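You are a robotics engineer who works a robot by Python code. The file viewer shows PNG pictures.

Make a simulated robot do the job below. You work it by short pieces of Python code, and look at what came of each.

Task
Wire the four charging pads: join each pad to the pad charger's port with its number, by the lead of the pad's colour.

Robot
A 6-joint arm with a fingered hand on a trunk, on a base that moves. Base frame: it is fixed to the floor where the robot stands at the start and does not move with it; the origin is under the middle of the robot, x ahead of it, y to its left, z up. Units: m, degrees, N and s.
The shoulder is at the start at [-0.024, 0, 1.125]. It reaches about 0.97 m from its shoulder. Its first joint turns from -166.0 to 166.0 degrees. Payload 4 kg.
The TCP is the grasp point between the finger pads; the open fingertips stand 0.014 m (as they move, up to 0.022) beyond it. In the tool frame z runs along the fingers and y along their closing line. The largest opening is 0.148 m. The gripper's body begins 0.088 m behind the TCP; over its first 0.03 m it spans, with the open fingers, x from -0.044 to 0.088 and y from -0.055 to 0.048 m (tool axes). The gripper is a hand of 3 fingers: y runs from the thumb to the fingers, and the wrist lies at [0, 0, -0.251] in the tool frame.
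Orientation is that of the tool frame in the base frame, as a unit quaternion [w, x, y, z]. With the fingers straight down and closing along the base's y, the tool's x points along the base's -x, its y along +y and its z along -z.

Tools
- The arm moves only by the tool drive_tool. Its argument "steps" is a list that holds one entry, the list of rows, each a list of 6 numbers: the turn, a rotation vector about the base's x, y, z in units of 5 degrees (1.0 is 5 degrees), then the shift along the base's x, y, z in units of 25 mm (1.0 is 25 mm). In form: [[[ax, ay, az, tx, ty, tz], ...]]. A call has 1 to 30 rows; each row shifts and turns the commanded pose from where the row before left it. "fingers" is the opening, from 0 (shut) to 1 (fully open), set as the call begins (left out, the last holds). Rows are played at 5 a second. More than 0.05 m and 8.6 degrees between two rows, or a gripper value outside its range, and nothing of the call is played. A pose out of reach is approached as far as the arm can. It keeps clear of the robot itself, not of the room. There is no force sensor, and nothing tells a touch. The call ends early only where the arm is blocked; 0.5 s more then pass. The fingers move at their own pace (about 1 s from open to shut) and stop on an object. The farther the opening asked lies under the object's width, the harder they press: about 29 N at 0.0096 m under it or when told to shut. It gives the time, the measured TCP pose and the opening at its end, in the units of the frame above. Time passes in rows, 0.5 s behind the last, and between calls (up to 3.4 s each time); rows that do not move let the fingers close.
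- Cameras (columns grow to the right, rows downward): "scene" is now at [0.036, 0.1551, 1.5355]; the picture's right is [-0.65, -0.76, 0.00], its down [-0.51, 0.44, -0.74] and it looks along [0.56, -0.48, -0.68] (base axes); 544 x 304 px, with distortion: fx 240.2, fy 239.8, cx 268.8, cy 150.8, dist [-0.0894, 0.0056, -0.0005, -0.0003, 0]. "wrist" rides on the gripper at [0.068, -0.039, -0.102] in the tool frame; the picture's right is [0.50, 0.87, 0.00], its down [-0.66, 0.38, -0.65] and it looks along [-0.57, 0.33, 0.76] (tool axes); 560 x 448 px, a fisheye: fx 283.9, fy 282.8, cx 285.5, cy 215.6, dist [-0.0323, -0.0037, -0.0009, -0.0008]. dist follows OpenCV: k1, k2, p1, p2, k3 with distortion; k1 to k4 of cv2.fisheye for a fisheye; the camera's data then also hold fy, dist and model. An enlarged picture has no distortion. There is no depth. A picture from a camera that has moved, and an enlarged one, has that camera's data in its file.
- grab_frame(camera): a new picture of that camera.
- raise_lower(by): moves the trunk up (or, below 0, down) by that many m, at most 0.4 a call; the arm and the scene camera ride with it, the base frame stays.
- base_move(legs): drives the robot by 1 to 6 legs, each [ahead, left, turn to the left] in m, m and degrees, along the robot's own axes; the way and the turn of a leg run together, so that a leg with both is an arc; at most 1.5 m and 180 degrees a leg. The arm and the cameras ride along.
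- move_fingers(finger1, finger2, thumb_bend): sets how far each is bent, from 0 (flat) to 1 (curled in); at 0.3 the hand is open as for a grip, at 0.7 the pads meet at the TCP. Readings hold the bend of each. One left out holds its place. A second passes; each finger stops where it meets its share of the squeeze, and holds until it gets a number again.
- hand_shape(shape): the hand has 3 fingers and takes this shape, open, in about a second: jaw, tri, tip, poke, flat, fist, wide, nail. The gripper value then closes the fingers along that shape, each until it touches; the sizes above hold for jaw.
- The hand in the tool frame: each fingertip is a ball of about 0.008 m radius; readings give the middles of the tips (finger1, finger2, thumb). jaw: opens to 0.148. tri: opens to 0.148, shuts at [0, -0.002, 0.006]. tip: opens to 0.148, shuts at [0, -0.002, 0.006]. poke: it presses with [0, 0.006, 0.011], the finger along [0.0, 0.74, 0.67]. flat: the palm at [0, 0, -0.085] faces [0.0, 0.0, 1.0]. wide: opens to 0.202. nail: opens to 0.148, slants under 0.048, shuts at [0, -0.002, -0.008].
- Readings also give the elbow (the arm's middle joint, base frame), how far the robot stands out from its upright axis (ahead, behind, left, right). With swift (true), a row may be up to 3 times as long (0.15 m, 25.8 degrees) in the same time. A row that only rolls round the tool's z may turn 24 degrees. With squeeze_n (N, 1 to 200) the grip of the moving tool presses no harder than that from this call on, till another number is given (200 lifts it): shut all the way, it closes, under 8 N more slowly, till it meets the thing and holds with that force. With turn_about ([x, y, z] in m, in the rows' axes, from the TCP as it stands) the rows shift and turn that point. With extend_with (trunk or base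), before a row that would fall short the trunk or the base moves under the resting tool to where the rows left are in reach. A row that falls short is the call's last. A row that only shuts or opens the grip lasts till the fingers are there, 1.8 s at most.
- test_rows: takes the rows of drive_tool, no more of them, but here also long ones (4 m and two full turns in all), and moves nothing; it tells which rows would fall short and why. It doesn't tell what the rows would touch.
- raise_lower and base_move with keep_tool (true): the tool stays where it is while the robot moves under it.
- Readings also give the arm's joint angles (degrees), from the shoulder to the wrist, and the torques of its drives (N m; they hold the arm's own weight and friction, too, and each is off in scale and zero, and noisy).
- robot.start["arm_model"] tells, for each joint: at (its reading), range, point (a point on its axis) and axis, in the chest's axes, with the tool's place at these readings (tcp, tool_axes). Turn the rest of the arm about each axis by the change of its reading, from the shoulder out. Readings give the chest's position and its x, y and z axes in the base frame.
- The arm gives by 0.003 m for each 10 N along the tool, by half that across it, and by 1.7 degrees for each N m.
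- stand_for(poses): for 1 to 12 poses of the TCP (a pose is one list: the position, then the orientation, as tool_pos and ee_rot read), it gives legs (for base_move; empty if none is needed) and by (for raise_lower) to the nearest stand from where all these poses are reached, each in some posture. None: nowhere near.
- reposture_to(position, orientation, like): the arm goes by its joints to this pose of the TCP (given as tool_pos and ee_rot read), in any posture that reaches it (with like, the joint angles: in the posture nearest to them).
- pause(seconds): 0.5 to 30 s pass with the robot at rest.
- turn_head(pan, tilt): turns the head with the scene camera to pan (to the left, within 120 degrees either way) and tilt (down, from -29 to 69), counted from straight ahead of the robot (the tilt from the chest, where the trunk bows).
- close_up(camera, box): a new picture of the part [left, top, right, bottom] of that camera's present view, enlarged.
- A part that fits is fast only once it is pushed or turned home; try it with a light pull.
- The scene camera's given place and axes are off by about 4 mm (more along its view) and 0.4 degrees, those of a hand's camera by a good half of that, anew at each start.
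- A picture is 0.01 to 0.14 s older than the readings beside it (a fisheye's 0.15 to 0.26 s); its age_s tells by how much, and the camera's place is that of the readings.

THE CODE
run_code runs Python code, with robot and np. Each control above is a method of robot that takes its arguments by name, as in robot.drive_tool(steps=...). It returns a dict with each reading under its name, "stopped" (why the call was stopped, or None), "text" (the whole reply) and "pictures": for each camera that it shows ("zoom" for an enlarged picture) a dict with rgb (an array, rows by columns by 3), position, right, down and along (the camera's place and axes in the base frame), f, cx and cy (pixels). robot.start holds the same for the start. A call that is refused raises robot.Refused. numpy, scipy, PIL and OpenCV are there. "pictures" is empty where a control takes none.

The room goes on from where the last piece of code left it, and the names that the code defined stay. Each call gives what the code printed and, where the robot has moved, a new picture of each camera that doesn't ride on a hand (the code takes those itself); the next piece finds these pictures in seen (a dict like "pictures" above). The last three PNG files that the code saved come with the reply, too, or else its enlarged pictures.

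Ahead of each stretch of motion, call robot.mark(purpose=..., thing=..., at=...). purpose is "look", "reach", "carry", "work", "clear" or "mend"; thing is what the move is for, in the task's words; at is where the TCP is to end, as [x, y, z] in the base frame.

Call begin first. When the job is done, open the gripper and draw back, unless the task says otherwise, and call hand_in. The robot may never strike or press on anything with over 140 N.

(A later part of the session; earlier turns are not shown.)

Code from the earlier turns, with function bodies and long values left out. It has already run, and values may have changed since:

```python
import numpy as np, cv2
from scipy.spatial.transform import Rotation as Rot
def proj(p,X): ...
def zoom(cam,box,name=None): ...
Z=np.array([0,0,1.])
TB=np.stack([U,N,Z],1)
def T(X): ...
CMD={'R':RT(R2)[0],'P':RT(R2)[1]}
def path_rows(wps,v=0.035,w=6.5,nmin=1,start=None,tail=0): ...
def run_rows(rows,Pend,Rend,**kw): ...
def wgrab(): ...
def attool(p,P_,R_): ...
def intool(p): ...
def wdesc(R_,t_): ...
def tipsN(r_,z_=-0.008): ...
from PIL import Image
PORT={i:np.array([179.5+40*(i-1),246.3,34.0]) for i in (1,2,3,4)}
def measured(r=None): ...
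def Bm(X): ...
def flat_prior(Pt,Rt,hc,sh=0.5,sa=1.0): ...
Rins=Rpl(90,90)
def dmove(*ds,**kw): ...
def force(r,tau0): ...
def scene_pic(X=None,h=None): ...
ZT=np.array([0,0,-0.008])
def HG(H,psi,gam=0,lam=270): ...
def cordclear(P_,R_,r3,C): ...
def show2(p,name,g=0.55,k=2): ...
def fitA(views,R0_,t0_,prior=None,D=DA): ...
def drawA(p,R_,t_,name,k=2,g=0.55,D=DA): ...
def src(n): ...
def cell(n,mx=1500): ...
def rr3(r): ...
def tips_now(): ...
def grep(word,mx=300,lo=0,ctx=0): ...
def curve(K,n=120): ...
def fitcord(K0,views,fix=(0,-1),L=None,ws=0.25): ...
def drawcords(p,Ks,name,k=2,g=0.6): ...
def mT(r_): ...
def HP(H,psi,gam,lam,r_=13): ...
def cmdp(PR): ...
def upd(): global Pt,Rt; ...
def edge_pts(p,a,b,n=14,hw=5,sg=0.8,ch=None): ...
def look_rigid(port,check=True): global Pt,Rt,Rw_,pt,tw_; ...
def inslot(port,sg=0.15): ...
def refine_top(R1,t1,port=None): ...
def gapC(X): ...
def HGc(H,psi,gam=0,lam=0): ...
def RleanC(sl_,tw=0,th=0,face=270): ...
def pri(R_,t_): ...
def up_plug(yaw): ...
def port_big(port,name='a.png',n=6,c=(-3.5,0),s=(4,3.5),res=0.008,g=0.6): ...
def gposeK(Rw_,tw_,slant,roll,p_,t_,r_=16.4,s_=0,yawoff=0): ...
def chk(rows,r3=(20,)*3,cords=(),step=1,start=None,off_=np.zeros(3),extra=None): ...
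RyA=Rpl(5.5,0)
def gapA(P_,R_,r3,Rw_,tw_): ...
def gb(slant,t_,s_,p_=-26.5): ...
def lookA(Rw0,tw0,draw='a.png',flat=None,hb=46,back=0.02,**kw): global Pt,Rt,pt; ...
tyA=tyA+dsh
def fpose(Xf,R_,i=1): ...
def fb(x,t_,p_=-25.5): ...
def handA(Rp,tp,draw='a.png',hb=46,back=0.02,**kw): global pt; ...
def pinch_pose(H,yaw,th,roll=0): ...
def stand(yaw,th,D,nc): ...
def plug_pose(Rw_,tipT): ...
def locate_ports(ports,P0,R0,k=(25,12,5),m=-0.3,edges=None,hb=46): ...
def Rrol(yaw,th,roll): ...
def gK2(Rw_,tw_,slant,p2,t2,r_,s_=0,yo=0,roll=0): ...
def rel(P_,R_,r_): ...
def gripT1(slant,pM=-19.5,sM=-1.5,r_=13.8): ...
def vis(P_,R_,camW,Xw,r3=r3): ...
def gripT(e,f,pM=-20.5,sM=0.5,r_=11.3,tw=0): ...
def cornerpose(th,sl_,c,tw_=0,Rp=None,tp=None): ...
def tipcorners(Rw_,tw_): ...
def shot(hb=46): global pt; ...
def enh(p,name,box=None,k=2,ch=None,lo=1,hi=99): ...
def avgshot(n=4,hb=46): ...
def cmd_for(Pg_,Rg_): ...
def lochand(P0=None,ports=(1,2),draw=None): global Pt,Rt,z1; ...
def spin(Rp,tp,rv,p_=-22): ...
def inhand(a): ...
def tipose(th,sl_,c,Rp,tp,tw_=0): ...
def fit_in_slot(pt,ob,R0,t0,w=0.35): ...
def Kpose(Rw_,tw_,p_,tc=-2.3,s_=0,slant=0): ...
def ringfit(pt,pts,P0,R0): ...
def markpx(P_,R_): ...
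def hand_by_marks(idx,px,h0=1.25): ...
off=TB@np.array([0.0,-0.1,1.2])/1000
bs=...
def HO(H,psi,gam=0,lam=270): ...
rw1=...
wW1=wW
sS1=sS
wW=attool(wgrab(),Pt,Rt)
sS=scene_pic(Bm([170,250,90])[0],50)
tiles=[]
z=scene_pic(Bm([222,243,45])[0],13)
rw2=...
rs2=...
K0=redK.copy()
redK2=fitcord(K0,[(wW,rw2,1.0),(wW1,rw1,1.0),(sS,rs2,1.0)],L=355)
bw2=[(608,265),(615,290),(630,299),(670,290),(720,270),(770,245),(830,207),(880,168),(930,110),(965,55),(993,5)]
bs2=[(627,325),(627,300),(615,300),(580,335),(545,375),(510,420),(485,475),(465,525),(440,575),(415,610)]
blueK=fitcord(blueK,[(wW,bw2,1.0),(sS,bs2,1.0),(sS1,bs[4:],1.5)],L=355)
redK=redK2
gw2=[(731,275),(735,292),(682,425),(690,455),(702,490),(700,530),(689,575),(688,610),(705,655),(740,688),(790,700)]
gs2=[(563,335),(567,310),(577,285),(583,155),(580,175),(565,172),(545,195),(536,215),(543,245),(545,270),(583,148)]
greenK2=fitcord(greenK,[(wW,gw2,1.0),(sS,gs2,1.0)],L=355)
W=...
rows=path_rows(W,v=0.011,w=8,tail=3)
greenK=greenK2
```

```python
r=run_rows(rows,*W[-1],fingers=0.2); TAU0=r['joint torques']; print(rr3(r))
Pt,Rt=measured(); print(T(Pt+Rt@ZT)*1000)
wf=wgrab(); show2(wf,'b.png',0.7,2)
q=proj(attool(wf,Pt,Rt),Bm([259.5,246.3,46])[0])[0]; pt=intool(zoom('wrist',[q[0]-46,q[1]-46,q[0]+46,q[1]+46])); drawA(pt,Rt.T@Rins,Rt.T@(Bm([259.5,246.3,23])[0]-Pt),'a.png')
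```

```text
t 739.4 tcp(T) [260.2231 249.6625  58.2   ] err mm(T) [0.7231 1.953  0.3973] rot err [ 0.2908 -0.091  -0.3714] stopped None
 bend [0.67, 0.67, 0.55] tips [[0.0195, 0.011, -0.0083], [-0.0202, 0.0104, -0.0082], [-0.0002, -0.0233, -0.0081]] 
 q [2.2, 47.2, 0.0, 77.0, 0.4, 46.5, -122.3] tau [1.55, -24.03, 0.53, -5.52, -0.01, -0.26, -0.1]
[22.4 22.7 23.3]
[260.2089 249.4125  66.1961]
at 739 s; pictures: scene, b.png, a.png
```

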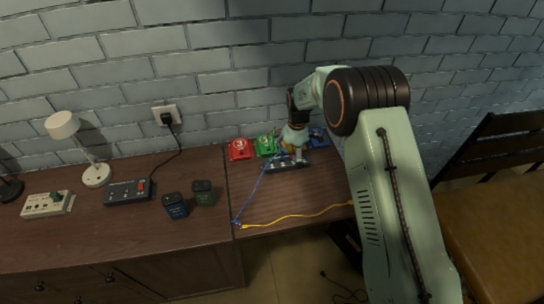

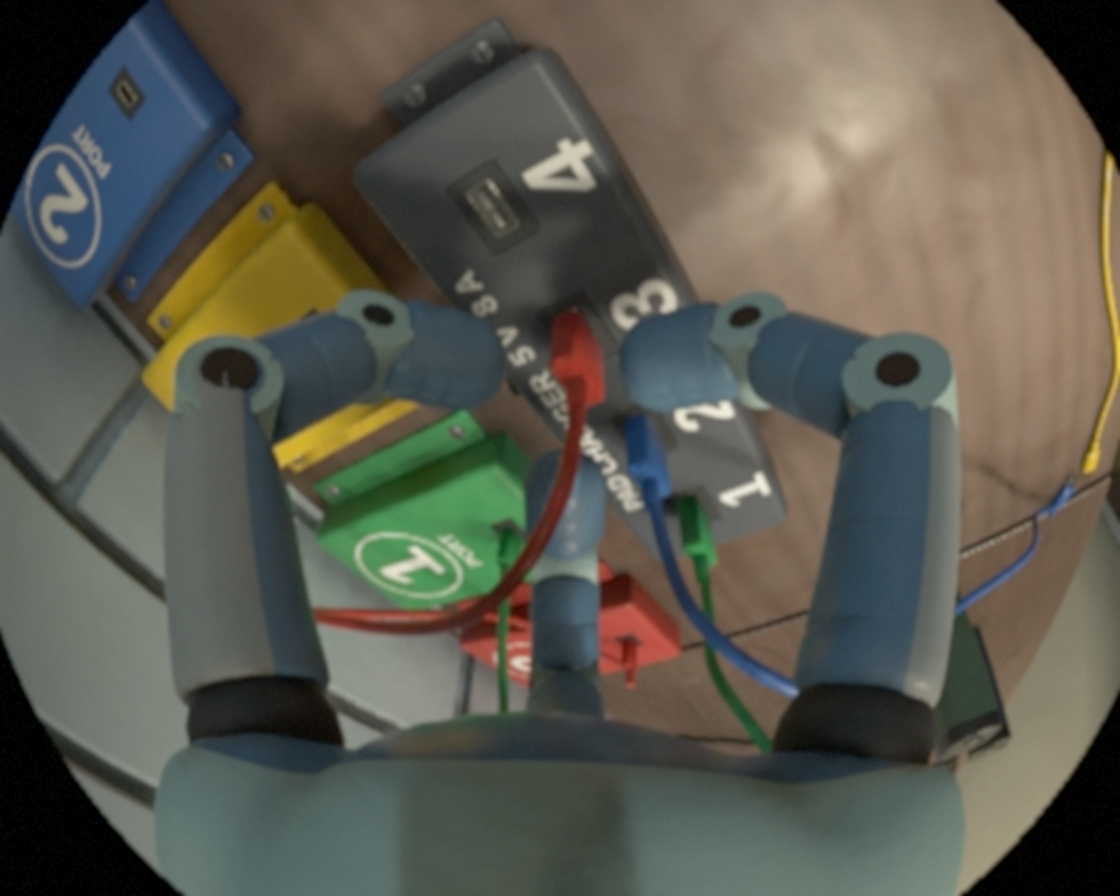

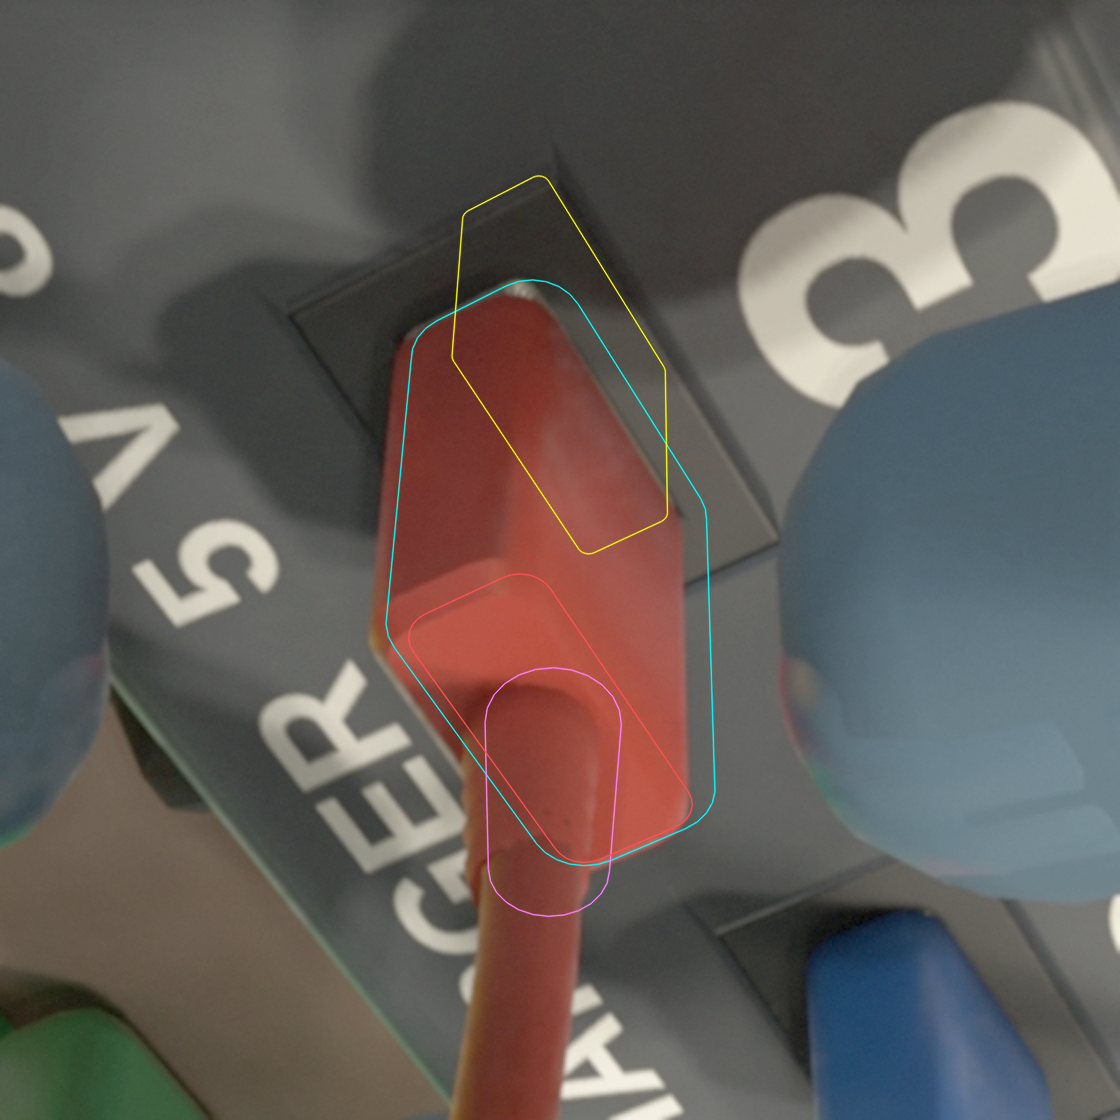

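```python
robot.mark(purpose='work',thing="red lead's wide plug: press it home in port 3",at=[float(x) for x in Bm([259.5,247,53])[0]])
r=dmove([-0.3,-0.5,-0.3],[-0.2,-0.3,-1.8],[0,0,-3.0],[-0.4,-0.3,-3.5],[-0.5,-0.4,-3.5],[-0.5,-0.4,-3.5],[-0.4,-0.3,-2.5],tail=3,fingers=0.06); print(rr3(r),(force(r,TAU0)@TB).round(1))
Pt,Rt=measured(); print(T(Pt+Rt@ZT)*1000,T(CMD['P']+CMD['R']@ZT)*1000)
pt=avgshot(2); show2(pt,'a.png',0.55,2)
z=scene_pic(Bm([245,243,45])[0],9); show2(z,'c.png',0.55,2)
```

```text
t 742.2 tcp(T) [258.478  248.1878  49.2   ] err mm(T) [1.278  2.6784 9.4973] rot err [ 0.6973 -0.1641 -0.3723] stopped None
 bend [0.74, 0.76, 0.91] tips [[0.0104, 0.0051, -0.0096], [-0.0073, 0.005, -0.0129], [-0.0009, -0.009, -0.0127]] 
 q [2.0, 47.8, 0.0, 77.6, 0.3, 44.8, -122.0] tau [1.19, -10.97, 0.7, 0.06, -0.03, 0.38, -0.06]
[11.6  8.8  9. ] [-1.6 -0.1 18.4]
[258.4534 247.8812  57.1941] [257.2 245.3  47.7]
at 742 s; pictures: scene, a.png, c.png
```

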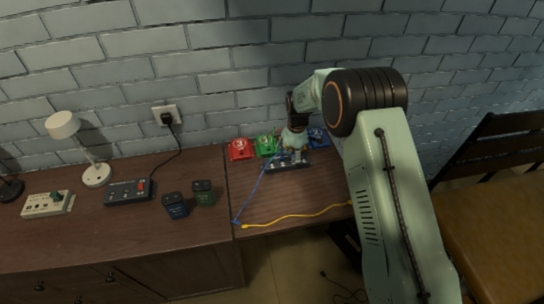

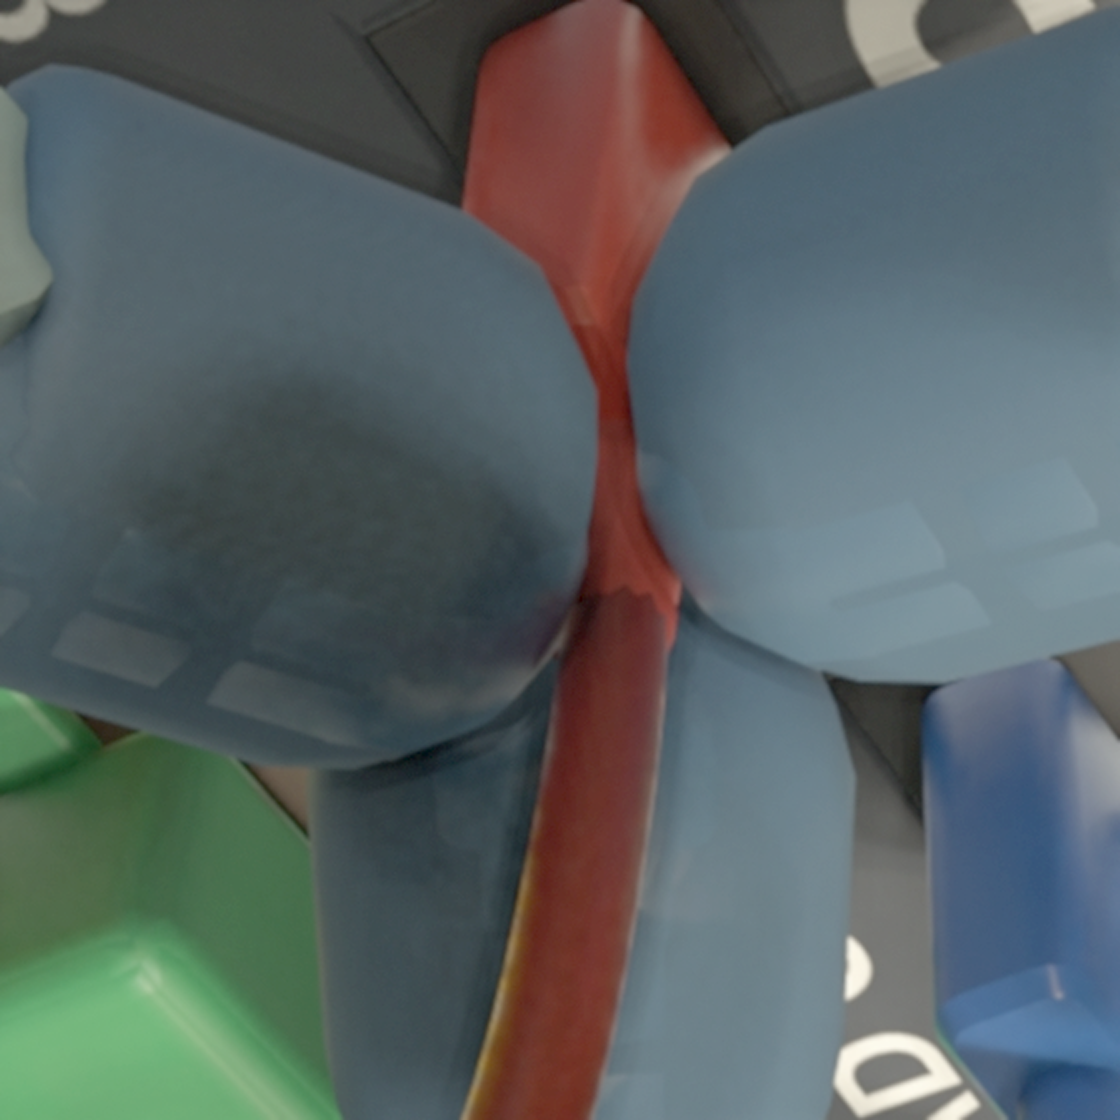

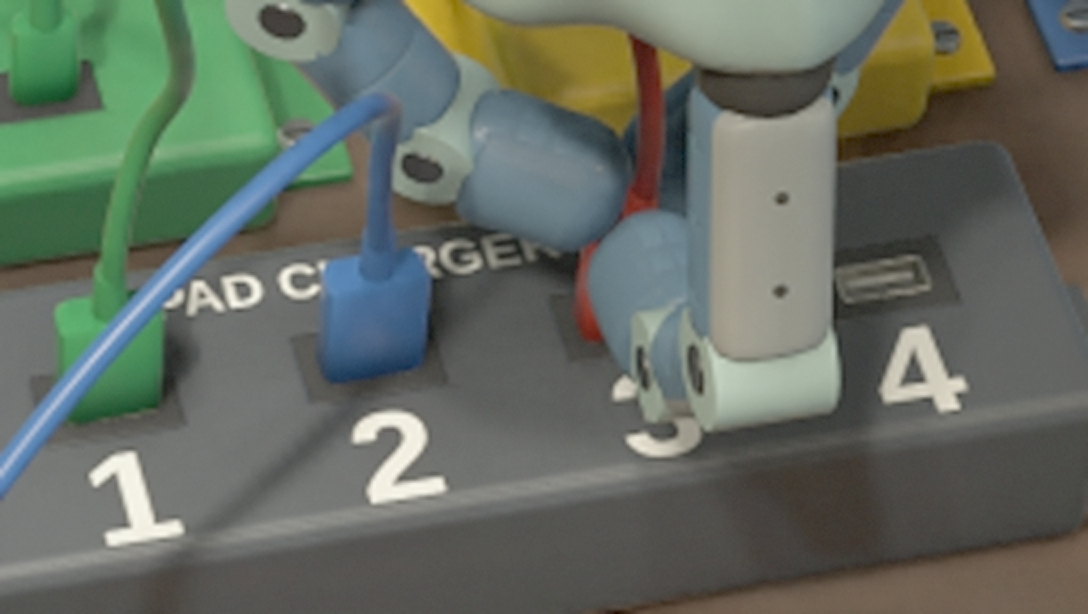

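```python
r=dmove([-0.3,-0.3,-2.6],tail=2); print((force(r,TAU0)@TB).round(1))
robot.mark(purpose='clear',thing="red lead's wide plug, home in port 3",at=[float(x) for x in Bm([260,247,80])[0]])
r=dmove([0.9,0.7,5.5],[1.0,0.8,6.0])
r=dmove([0,0,1.5],[0.3,0.3,5],[0.3,0,8],[0,0,8],[0,0,5],tail=3,fingers=0.23); print(rr3(r),(T(CMD['P']+CMD['R']@ZT)*1000).round(1))
Pt,Rt=measured(); wf=wgrab(); show2(wf,'b.png',0.7,2); pw_=attool(wf,Pt,Rt)
z=scene_pic(Bm([222,243,45])[0],13); show2(z,'c.png',0.55,2)
q=proj(pw_,Bm(PORT[3]+np.array([0,0,5]))[0])[0]; zz=zoom('wrist',[q[0]-30,q[1]-30,q[0]+30,q[1]+30]); show2(zz,'a.png',0.55,2)
```

```text
t 742.9 tcp(T) [258.2575 248.225   49.    ] err mm(T) [ 1.3575  3.0155 11.8973] rot err [ 0.8483 -0.222  -0.487 ] stopped None
 bend [0.74, 0.76, 0.92] tips [[0.0104, 0.0051, -0.0096], [-0.0073, 0.005, -0.0129], [-0.0009, -0.009, -0.0127]] 
 q [2.0, 47.8, 0.0, 77.6, 0.2, 44.7, -121.9] tau [-0.28, -8.53, 0.25, 1.43, 0.33, 0.31, -0.08]
[-1.7  2.1 23.2]
t 743.8 tcp(T) [259.8461 248.5015  50.6   ] err mm(T) [1.0461 1.7921 1.9973] rot err [ 0.2453  0.0155 -0.4839] stopped None
 bend [0.74, 0.75, 0.62] tips [[0.009, 0.0051, -0.0095], [-0.0083, 0.0037, -0.0109], [0.0001, -0.0089, -0.011]] 
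 q [2.1, 47.6, 0.0, 77.5, 0.4, 45.6, -122.2] tau [2.15, -21.63, 0.34, -4.91, -0.21, -0.34, -0.13]
t 745.5 tcp(T) [260.2152 249.3463  77.7   ] err mm(T) [0.8152 2.3369 1.5973] rot err [ 0.2453  0.0155 -0.4839] stopped None
 bend [0.66, 0.65, 0.54] tips [[0.0212, 0.0122, -0.008], [-0.0216, 0.0123, -0.008], [0.0002, -0.0256, -0.0084]] 
 q [2.2, 45.3, 0.0, 77.3, 0.4, 48.2, -122.3] tau [1.53, -23.64, 0.35, -6.11, 0.02, -0.22, -0.06]
[24.5 24.9 25.6] [259.4 246.8  84.1]
at 746 s; pictures: scene, b.png, c.png, a.png
```

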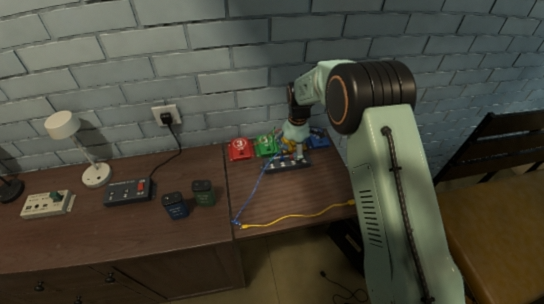

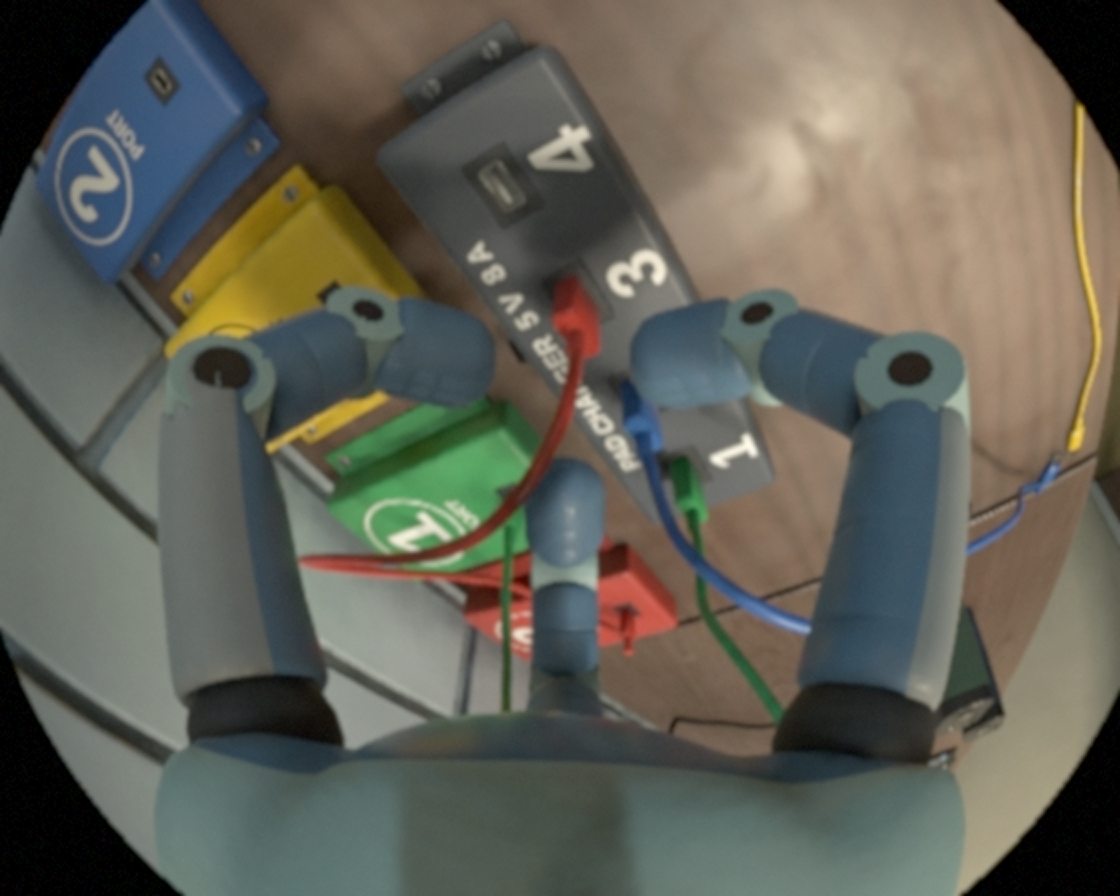

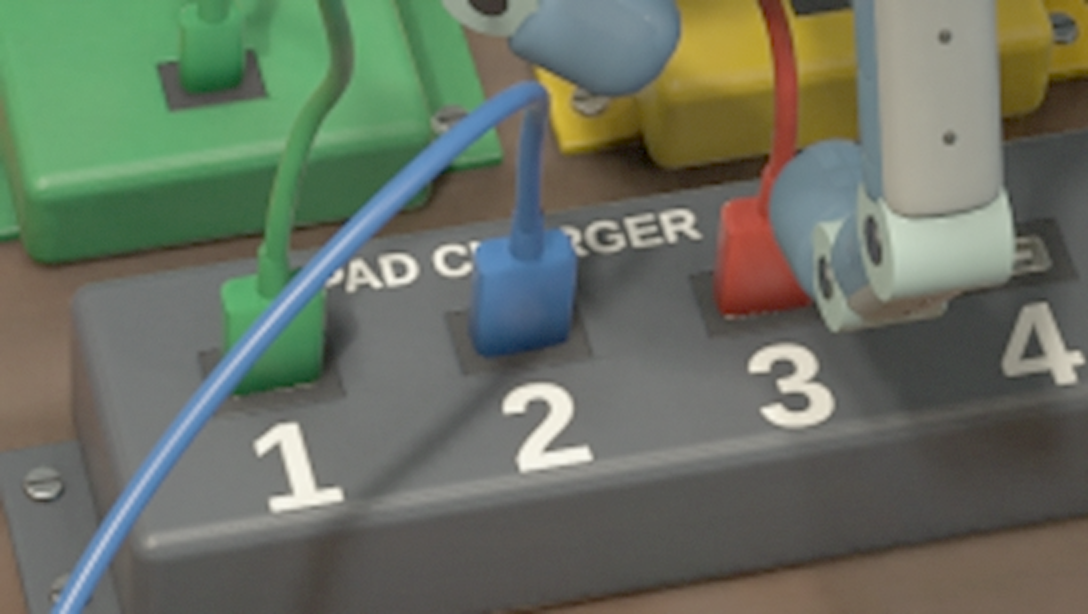

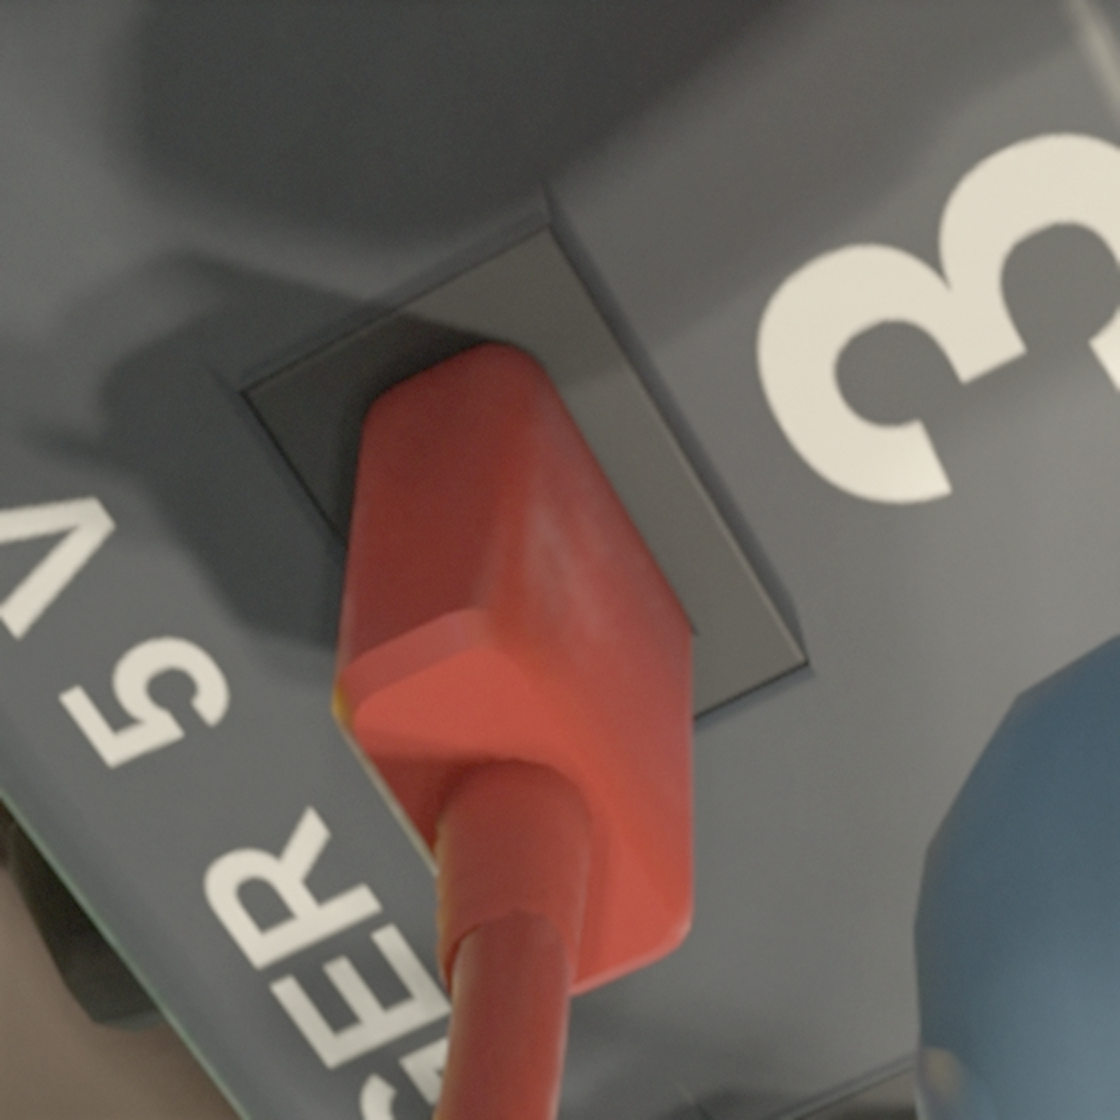

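```python
print(wdesc(RyA,tyA)); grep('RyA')
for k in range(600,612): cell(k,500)
```

```text
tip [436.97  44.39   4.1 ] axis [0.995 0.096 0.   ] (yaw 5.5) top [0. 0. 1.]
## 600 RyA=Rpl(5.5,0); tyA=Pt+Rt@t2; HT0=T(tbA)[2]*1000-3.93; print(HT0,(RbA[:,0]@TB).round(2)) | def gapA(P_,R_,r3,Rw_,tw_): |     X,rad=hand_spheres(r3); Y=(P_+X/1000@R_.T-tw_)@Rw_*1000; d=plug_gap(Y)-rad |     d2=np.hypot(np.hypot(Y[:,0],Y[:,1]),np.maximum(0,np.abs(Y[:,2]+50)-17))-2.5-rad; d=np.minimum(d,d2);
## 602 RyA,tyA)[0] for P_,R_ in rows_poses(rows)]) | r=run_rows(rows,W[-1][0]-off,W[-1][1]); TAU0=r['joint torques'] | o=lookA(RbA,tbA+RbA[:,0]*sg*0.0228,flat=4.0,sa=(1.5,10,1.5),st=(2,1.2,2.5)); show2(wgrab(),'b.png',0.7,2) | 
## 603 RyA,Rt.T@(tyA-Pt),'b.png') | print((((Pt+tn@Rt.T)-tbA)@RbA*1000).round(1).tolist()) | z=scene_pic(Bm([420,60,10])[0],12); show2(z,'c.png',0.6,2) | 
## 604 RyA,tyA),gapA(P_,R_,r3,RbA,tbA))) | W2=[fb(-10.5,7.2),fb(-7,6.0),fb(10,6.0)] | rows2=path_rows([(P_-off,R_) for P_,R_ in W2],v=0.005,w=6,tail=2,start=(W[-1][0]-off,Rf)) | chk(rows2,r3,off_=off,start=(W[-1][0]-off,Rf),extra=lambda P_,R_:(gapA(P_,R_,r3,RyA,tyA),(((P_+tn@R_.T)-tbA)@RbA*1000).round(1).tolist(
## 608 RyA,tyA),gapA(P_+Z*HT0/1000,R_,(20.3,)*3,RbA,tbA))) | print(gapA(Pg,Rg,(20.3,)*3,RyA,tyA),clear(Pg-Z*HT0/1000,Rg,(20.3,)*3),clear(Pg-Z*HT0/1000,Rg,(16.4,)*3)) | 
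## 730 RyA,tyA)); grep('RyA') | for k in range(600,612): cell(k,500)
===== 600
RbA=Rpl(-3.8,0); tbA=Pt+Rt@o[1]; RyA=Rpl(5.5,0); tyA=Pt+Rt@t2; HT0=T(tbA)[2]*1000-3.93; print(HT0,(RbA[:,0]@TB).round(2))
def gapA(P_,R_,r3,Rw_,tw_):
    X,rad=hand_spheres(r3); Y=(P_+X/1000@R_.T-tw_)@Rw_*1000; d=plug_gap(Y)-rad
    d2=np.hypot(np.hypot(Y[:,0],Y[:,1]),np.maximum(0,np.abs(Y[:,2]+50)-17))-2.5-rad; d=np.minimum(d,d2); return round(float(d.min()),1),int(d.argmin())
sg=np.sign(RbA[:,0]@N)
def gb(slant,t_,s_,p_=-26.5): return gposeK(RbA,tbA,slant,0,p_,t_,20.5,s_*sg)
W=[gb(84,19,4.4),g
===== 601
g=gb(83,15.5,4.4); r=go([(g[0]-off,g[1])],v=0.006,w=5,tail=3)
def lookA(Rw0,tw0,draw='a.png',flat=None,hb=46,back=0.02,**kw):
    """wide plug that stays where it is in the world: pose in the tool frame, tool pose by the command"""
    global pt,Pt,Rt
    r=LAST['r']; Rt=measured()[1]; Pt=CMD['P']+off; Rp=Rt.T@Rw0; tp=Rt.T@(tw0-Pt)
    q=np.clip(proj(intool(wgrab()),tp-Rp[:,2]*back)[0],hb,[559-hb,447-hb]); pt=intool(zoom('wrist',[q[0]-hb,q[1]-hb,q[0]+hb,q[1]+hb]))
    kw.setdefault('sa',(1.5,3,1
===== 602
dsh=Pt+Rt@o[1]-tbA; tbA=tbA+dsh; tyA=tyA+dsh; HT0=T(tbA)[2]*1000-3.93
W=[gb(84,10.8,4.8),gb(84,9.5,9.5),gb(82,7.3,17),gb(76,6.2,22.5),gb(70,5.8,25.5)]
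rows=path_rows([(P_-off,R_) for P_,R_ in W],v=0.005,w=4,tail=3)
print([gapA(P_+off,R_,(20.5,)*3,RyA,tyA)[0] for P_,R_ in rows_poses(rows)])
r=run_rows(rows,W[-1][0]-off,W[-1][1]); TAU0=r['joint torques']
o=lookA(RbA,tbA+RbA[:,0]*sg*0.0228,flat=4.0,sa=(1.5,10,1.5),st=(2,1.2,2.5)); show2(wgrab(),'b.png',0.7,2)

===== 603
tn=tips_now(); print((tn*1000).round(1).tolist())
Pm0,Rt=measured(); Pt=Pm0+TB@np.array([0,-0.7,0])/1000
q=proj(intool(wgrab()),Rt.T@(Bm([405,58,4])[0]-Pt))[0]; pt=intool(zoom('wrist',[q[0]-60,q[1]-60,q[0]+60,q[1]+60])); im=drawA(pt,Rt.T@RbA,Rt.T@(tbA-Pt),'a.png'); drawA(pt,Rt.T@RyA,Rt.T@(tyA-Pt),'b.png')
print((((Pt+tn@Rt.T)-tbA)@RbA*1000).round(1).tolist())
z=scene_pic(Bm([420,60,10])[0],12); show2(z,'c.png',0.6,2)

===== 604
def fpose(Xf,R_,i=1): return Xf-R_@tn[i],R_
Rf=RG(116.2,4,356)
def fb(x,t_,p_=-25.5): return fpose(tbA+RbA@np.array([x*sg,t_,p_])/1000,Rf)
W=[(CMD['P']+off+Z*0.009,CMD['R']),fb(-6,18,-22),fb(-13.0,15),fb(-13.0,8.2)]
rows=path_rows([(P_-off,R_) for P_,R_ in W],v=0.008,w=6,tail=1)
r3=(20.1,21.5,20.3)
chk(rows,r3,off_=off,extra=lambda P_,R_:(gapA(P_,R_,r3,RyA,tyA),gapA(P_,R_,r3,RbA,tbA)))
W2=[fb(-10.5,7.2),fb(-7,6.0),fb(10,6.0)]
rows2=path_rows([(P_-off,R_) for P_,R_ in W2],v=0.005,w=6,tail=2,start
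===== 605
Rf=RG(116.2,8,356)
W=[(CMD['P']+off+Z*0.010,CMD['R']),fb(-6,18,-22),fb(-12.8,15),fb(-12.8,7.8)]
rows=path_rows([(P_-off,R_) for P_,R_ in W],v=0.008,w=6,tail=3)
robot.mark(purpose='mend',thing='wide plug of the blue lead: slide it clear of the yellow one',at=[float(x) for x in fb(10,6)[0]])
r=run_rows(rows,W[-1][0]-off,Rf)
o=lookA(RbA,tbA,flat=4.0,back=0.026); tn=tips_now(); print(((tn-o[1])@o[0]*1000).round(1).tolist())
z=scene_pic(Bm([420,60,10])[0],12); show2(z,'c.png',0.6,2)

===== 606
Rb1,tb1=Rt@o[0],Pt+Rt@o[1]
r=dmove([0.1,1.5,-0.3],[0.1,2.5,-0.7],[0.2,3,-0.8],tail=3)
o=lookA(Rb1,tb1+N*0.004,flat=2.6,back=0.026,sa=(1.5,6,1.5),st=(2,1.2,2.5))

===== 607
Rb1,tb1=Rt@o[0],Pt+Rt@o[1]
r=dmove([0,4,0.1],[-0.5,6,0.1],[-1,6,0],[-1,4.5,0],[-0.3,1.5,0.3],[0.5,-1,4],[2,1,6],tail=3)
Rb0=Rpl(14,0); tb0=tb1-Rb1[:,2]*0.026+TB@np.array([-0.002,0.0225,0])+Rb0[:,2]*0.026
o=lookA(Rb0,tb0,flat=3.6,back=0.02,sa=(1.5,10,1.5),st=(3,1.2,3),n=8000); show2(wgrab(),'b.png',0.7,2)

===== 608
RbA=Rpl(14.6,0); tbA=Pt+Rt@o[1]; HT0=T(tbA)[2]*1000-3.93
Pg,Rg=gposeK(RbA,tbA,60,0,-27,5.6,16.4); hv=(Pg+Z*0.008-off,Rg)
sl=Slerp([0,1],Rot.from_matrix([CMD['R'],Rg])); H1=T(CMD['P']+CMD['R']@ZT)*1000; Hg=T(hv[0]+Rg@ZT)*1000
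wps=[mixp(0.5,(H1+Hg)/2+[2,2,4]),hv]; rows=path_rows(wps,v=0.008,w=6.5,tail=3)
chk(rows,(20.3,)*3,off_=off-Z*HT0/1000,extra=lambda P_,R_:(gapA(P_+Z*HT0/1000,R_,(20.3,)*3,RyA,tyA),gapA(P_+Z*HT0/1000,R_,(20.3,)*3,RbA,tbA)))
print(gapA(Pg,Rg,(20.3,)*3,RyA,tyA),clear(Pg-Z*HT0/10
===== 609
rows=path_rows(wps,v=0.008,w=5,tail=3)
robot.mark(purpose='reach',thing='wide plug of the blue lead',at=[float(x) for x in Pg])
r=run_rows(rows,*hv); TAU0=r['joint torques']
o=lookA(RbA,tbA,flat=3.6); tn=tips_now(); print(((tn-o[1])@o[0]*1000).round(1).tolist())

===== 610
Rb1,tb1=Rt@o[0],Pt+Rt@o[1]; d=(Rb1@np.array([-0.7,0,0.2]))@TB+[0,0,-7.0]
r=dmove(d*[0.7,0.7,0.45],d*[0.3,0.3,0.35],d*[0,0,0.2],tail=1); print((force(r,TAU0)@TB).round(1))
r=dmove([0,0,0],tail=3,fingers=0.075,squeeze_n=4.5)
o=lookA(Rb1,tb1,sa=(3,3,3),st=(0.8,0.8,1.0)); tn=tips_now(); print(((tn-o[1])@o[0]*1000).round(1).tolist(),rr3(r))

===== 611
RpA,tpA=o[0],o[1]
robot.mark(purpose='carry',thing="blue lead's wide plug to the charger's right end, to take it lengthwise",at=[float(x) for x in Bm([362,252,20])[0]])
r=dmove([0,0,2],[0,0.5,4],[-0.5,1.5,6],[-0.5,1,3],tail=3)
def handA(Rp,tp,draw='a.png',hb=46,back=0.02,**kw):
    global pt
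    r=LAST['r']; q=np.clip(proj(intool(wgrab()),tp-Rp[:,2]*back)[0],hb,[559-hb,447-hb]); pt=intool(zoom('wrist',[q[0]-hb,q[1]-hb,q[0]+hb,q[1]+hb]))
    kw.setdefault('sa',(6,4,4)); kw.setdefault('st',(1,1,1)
at 746 s; pictures: none, as the robot has not moved
```

```python
off_ch=off.copy(); print(off@TB*1000)
offF=TB@np.array([0.06,1.3,-1.06])/1000
Pg,Rg=gposeK(RyA,tyA,60,0,-27,5.6,16.4); Hg=T(Pg+Rg@ZT)*1000; print(Hg,(-Rg[:,2]@TB).round(2))
hv=(Pg+Z*0.012-offF,Rg)
W=[HO([260,246,106],270,1.5),HO([266,238,126],266,2),HO([300,195,132],240,6,230),HO([365,100,95],175,18,195),(Pg+Z*0.035-offF-TB@np.array([0.006,-0.006,0]),Rot.from_rotvec(Z*np.radians(8)).as_matrix()@Rg),hv]
rows=path_rows(W,v=0.026,w=8,tail=3); print(len(rows))
chk(rows,(22,)*3,[redK,blueK,greenK],1,off_=off)
```

```text
[ 0.  -0.1  1.2]
[417.1669  42.4798  13.8035] [-0.5  -0.05  0.87]
25
[260. 246.  95.] {'table': 86.0} [(4.6, 19), (16.0, 20), (13.1, 36)] [   2.   44.    0.   78.    0.   49. -123.] 
[264. 241. 114.] {'table': 104.8} [(10.2, 19), (24.6, 24), (12.6, 34)] [   3.   42.    0.   79.    0.   50. -121.] 
[271. 231. 126.] {'table': 116.4} [(22.3, 19), (32.1, 24), (18.6, 31)] [   3.   39.    0.   83.    0.   48. -115.] 
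[281. 219. 129.] {'table': 118.7} [(29.2, 24), (38.7, 24), (32.4, 31)] [   4.   37.    0.   87.   -1.   46. -108.] 
[291. 206. 130.] {'table': 120.0} [(35.6, 24), (48.7, 24), (48.1, 31)] [   4.   35.    0.   90.   -3.   43. -100.] 
[300. 194. 130.] {'table': 119.5} [(44.0, 24), (60.2, 24), (64.4, 31)] [  5.  33.   0.  94.  -4.  40. -91.] 
[308. 183. 127.] {'table': 115.9} [(52.5, 24), (71.5, 24), (80.7, 31)] [  5.  32.   0.  98.  -7.  38. -82.] 
[316. 172. 123.] {'table': 111.0} [(62.2, 24), (83.5, 24), (97.3, 31)] [  6.  31.   0. 101. -10.  35. -73.] 
[323. 161. 119.] {'table': 106.2} [(73.9, 24), (96.2, 31), (112.1, 31)] [  6.  30.   0. 104. -13.  32. -62.] 
[331. 150. 115.] {'table': 101.4} [(87.2, 24), (109.1, 12), (121.4, 12)] [  6.  29.   0. 106. -17.  31. -52.] 
[338. 139. 110.] {'table': 96.6} [(101.7, 24), (113.5, 12), (127.1, 12)] [  6.  29.   0. 108. -21.  29. -40.] 
[346. 128. 106.] {'table': 91.9} [(117.0, 24), (118.4, 12), (133.2, 12)] [  7.  28.   0. 110. -26.  28. -29.] 
[353. 117. 102.] {'table': 87.2} [(132.5, 5), (124.0, 12), (139.8, 12)] [  7.  28.   0. 112. -30.  27. -18.] 
[361. 106.  97.] {'table': 82.5} [(135.9, 12), (130.3, 12), (147.1, 12)] [  7.  28.   0. 114. -34.  27.  -6.] 
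[369.  96.  91.] {'table': 76.2} [(138.7, 12), (137.7, 12), (155.5, 12)] [  7.  28.   0. 116. -40.  26.   7.] 
[377.  86.  84.] {'table': 68.2} [(142.2, 12), (146.3, 12), (164.9, 16)] [  8.  29.   0. 118. -49.  24.  23.] 
[385.  77.  76.] {'table': 60.4} [(146.8, 12), (155.9, 12), (174.5, 17)] [  8.  29.   0. 121. -60.  23.  40.] 
[393.  67.  68.] {'table': 52.8} [(152.9, 12), (166.4, 12), (184.5, 18)] [  8.  30.   0. 123. -70.  24.  58.] 
[401.  58.  61.] {'table': 45.5} [(160.2, 12), (177.6, 12), (194.6, 18)] [  8.  31.   0. 124. -78.  24.  74.] 
[409.  49.  51.] {'table': 36.4} [(168.2, 12), (188.1, 17), (204.5, 18)] [  8.  33.   0. 125. -84.  26.  87.] 
[415.  43.  37.] {'table': 22.7} [(174.6, 12), (191.1, 62), (210.5, 62)] [  8.  35.   0. 124. -83.  28.  93.] 
[417.  41.  28.] {'table': 14.0} [(177.5, 12), (190.5, 62), (210.4, 62)] [  8.  37.   0. 123. -81.  28.  94.] 
rows 25 bad 0
at 746 s; pictures: none, as the robot has not moved
```

```python
rows=path_rows(W,v=0.024,w=7.3,tail=3); print(len(rows))
robot.mark(purpose='reach',thing='wide plug of the yellow lead',at=[float(x) for x in Pg])
r=run_rows(rows,*hv,fingers=0.17); TAU0=r['joint torques']; off=offF.copy()
o=lookA(RyA,tyA,flat=3.6,sa=(1.5,5,1.5),st=(2.5,1.5,2.5),n=8000); tn=tips_now(); print(((tn-o[1])@o[0]*1000).round(1).tolist())
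print(((Pg+tipsN(0.0203)@Rg.T-tyA)@RyA*1000).round(1).tolist())
show2(wgrab(),'b.png',0.7,2); z=scene_pic(Bm([200,180,30])[0],85); show2(z,'c.png',0.6,2)
```

```text
26
t 750.8 tcp(T) [423.1441  43.0688  21.1   ] err mm(T) [2.0556 1.5056 1.1647] rot err [-0.2016 -0.2708 -0.527 ] stopped None
 bend [0.69, 0.69, 0.56] tips [[0.0175, 0.0098, -0.0083], [-0.0179, 0.0095, -0.0074], [-0.0006, -0.0209, -0.0079]] 
 q [8.4, 37.0, 0.0, 122.4, -79.9, 28.7, 93.1] tau [1.45, -18.56, 0.38, -2.88, -0.13, 0.21, -0.09]
tip [ 2.02  3.82 21.33] slant -43.28 lean 47.90 roll -39.17 score 84/128
tip [ 2.55  4.17 22.36] slant -41.86 lean 47.06 roll -40.18 score 83/126
tip [ 2.55  4.17 22.36] slant -41.86 lean 47.06 roll -40.18 score 83/126
 tips in plug [[18.8, 19.1, -27.1], [1.6, 33.2, 0.4], [-16.8, 18.9, -25.7]] sd [0.16 0.09 0.26] [0.3 0.2 0.2]
tip [435.21  41.71   2.3 ] axis [0.998 0.06  0.018] (yaw 3.4) top [-0.018  0.004  1.   ]
[[20.1, 19.5, -26.2], [2.7, 34.7, 1.5], [-15.7, 19.4, -25.2]]
[[17.6, 4.6, -28.7], [0.0, 19.8, -2.3], [-17.6, 4.6, -28.7]]
at 751 s; pictures: scene, a.png, b.png, c.png
```

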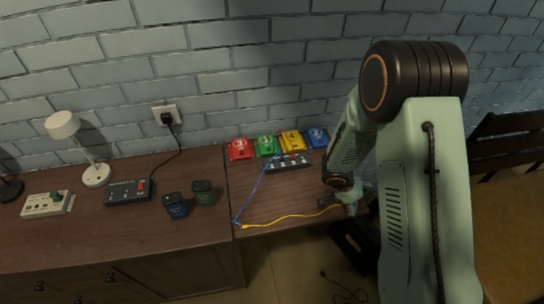

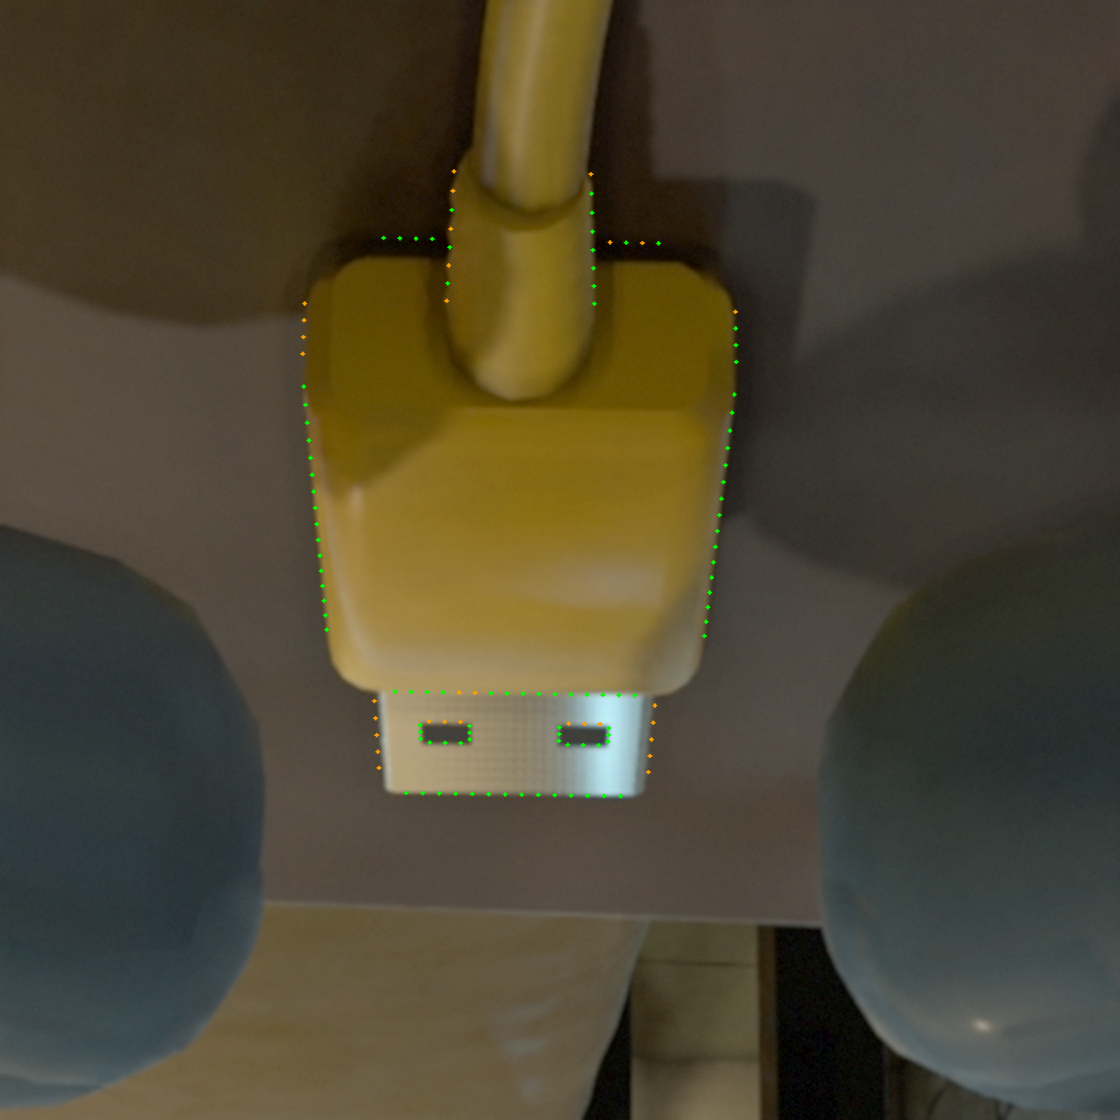

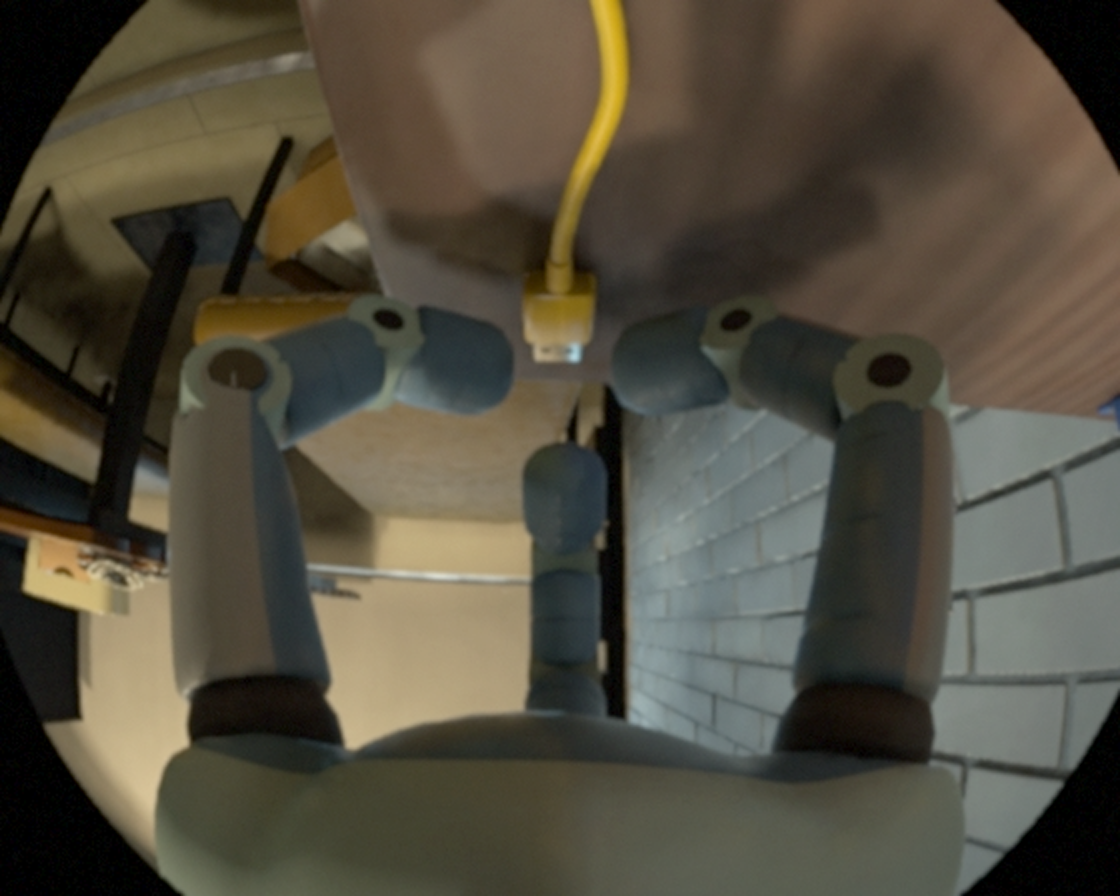

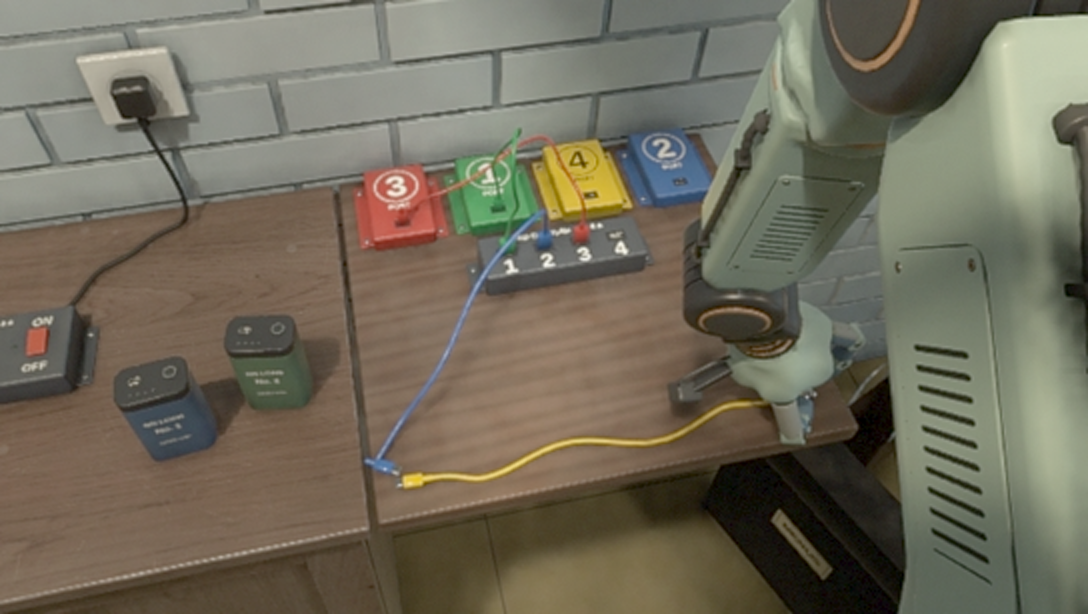

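```python
ob={'body':[(305,320),(305,385),(314,500),(328,635),(345,682),(385,691),(520,693),(650,695),(688,684),(704,640),(722,500),(735,390),(737,320),(690,268),(640,260),(400,256),(350,262)],'shell':[(380,705),(384,780),(420,793),(520,795),(620,797),(645,780),(652,710)],'rel':[(448,260),(447,310),(593,250),(594,310)]}
R1,t1,s=fitA([(pt,ob,2.0)],o[0],o[1],prior=flat_prior(Pt,Rt,3.9,3.0,0.6)); print(wdesc(Rt@R1,Pt+Rt@t1),s.sd.round(2),round(s.cost,1)); drawA(pt,R1,t1,'a.png')
print(((tn-t1)@R1*1000).round(1).tolist())
```

```text
tip [436.54  41.85   1.57] axis [ 0.998  0.061 -0.002] (yaw 3.5) top [0.002 0.001 1.   ] [0.35 0.21 0.57 0.45 0.4  0.3 ] 5.2
[[20.1, 19.6, -27.8], [2.8, 35.4, -0.5], [-15.7, 19.7, -27.0]]
at 751 s; pictures: a.png
```

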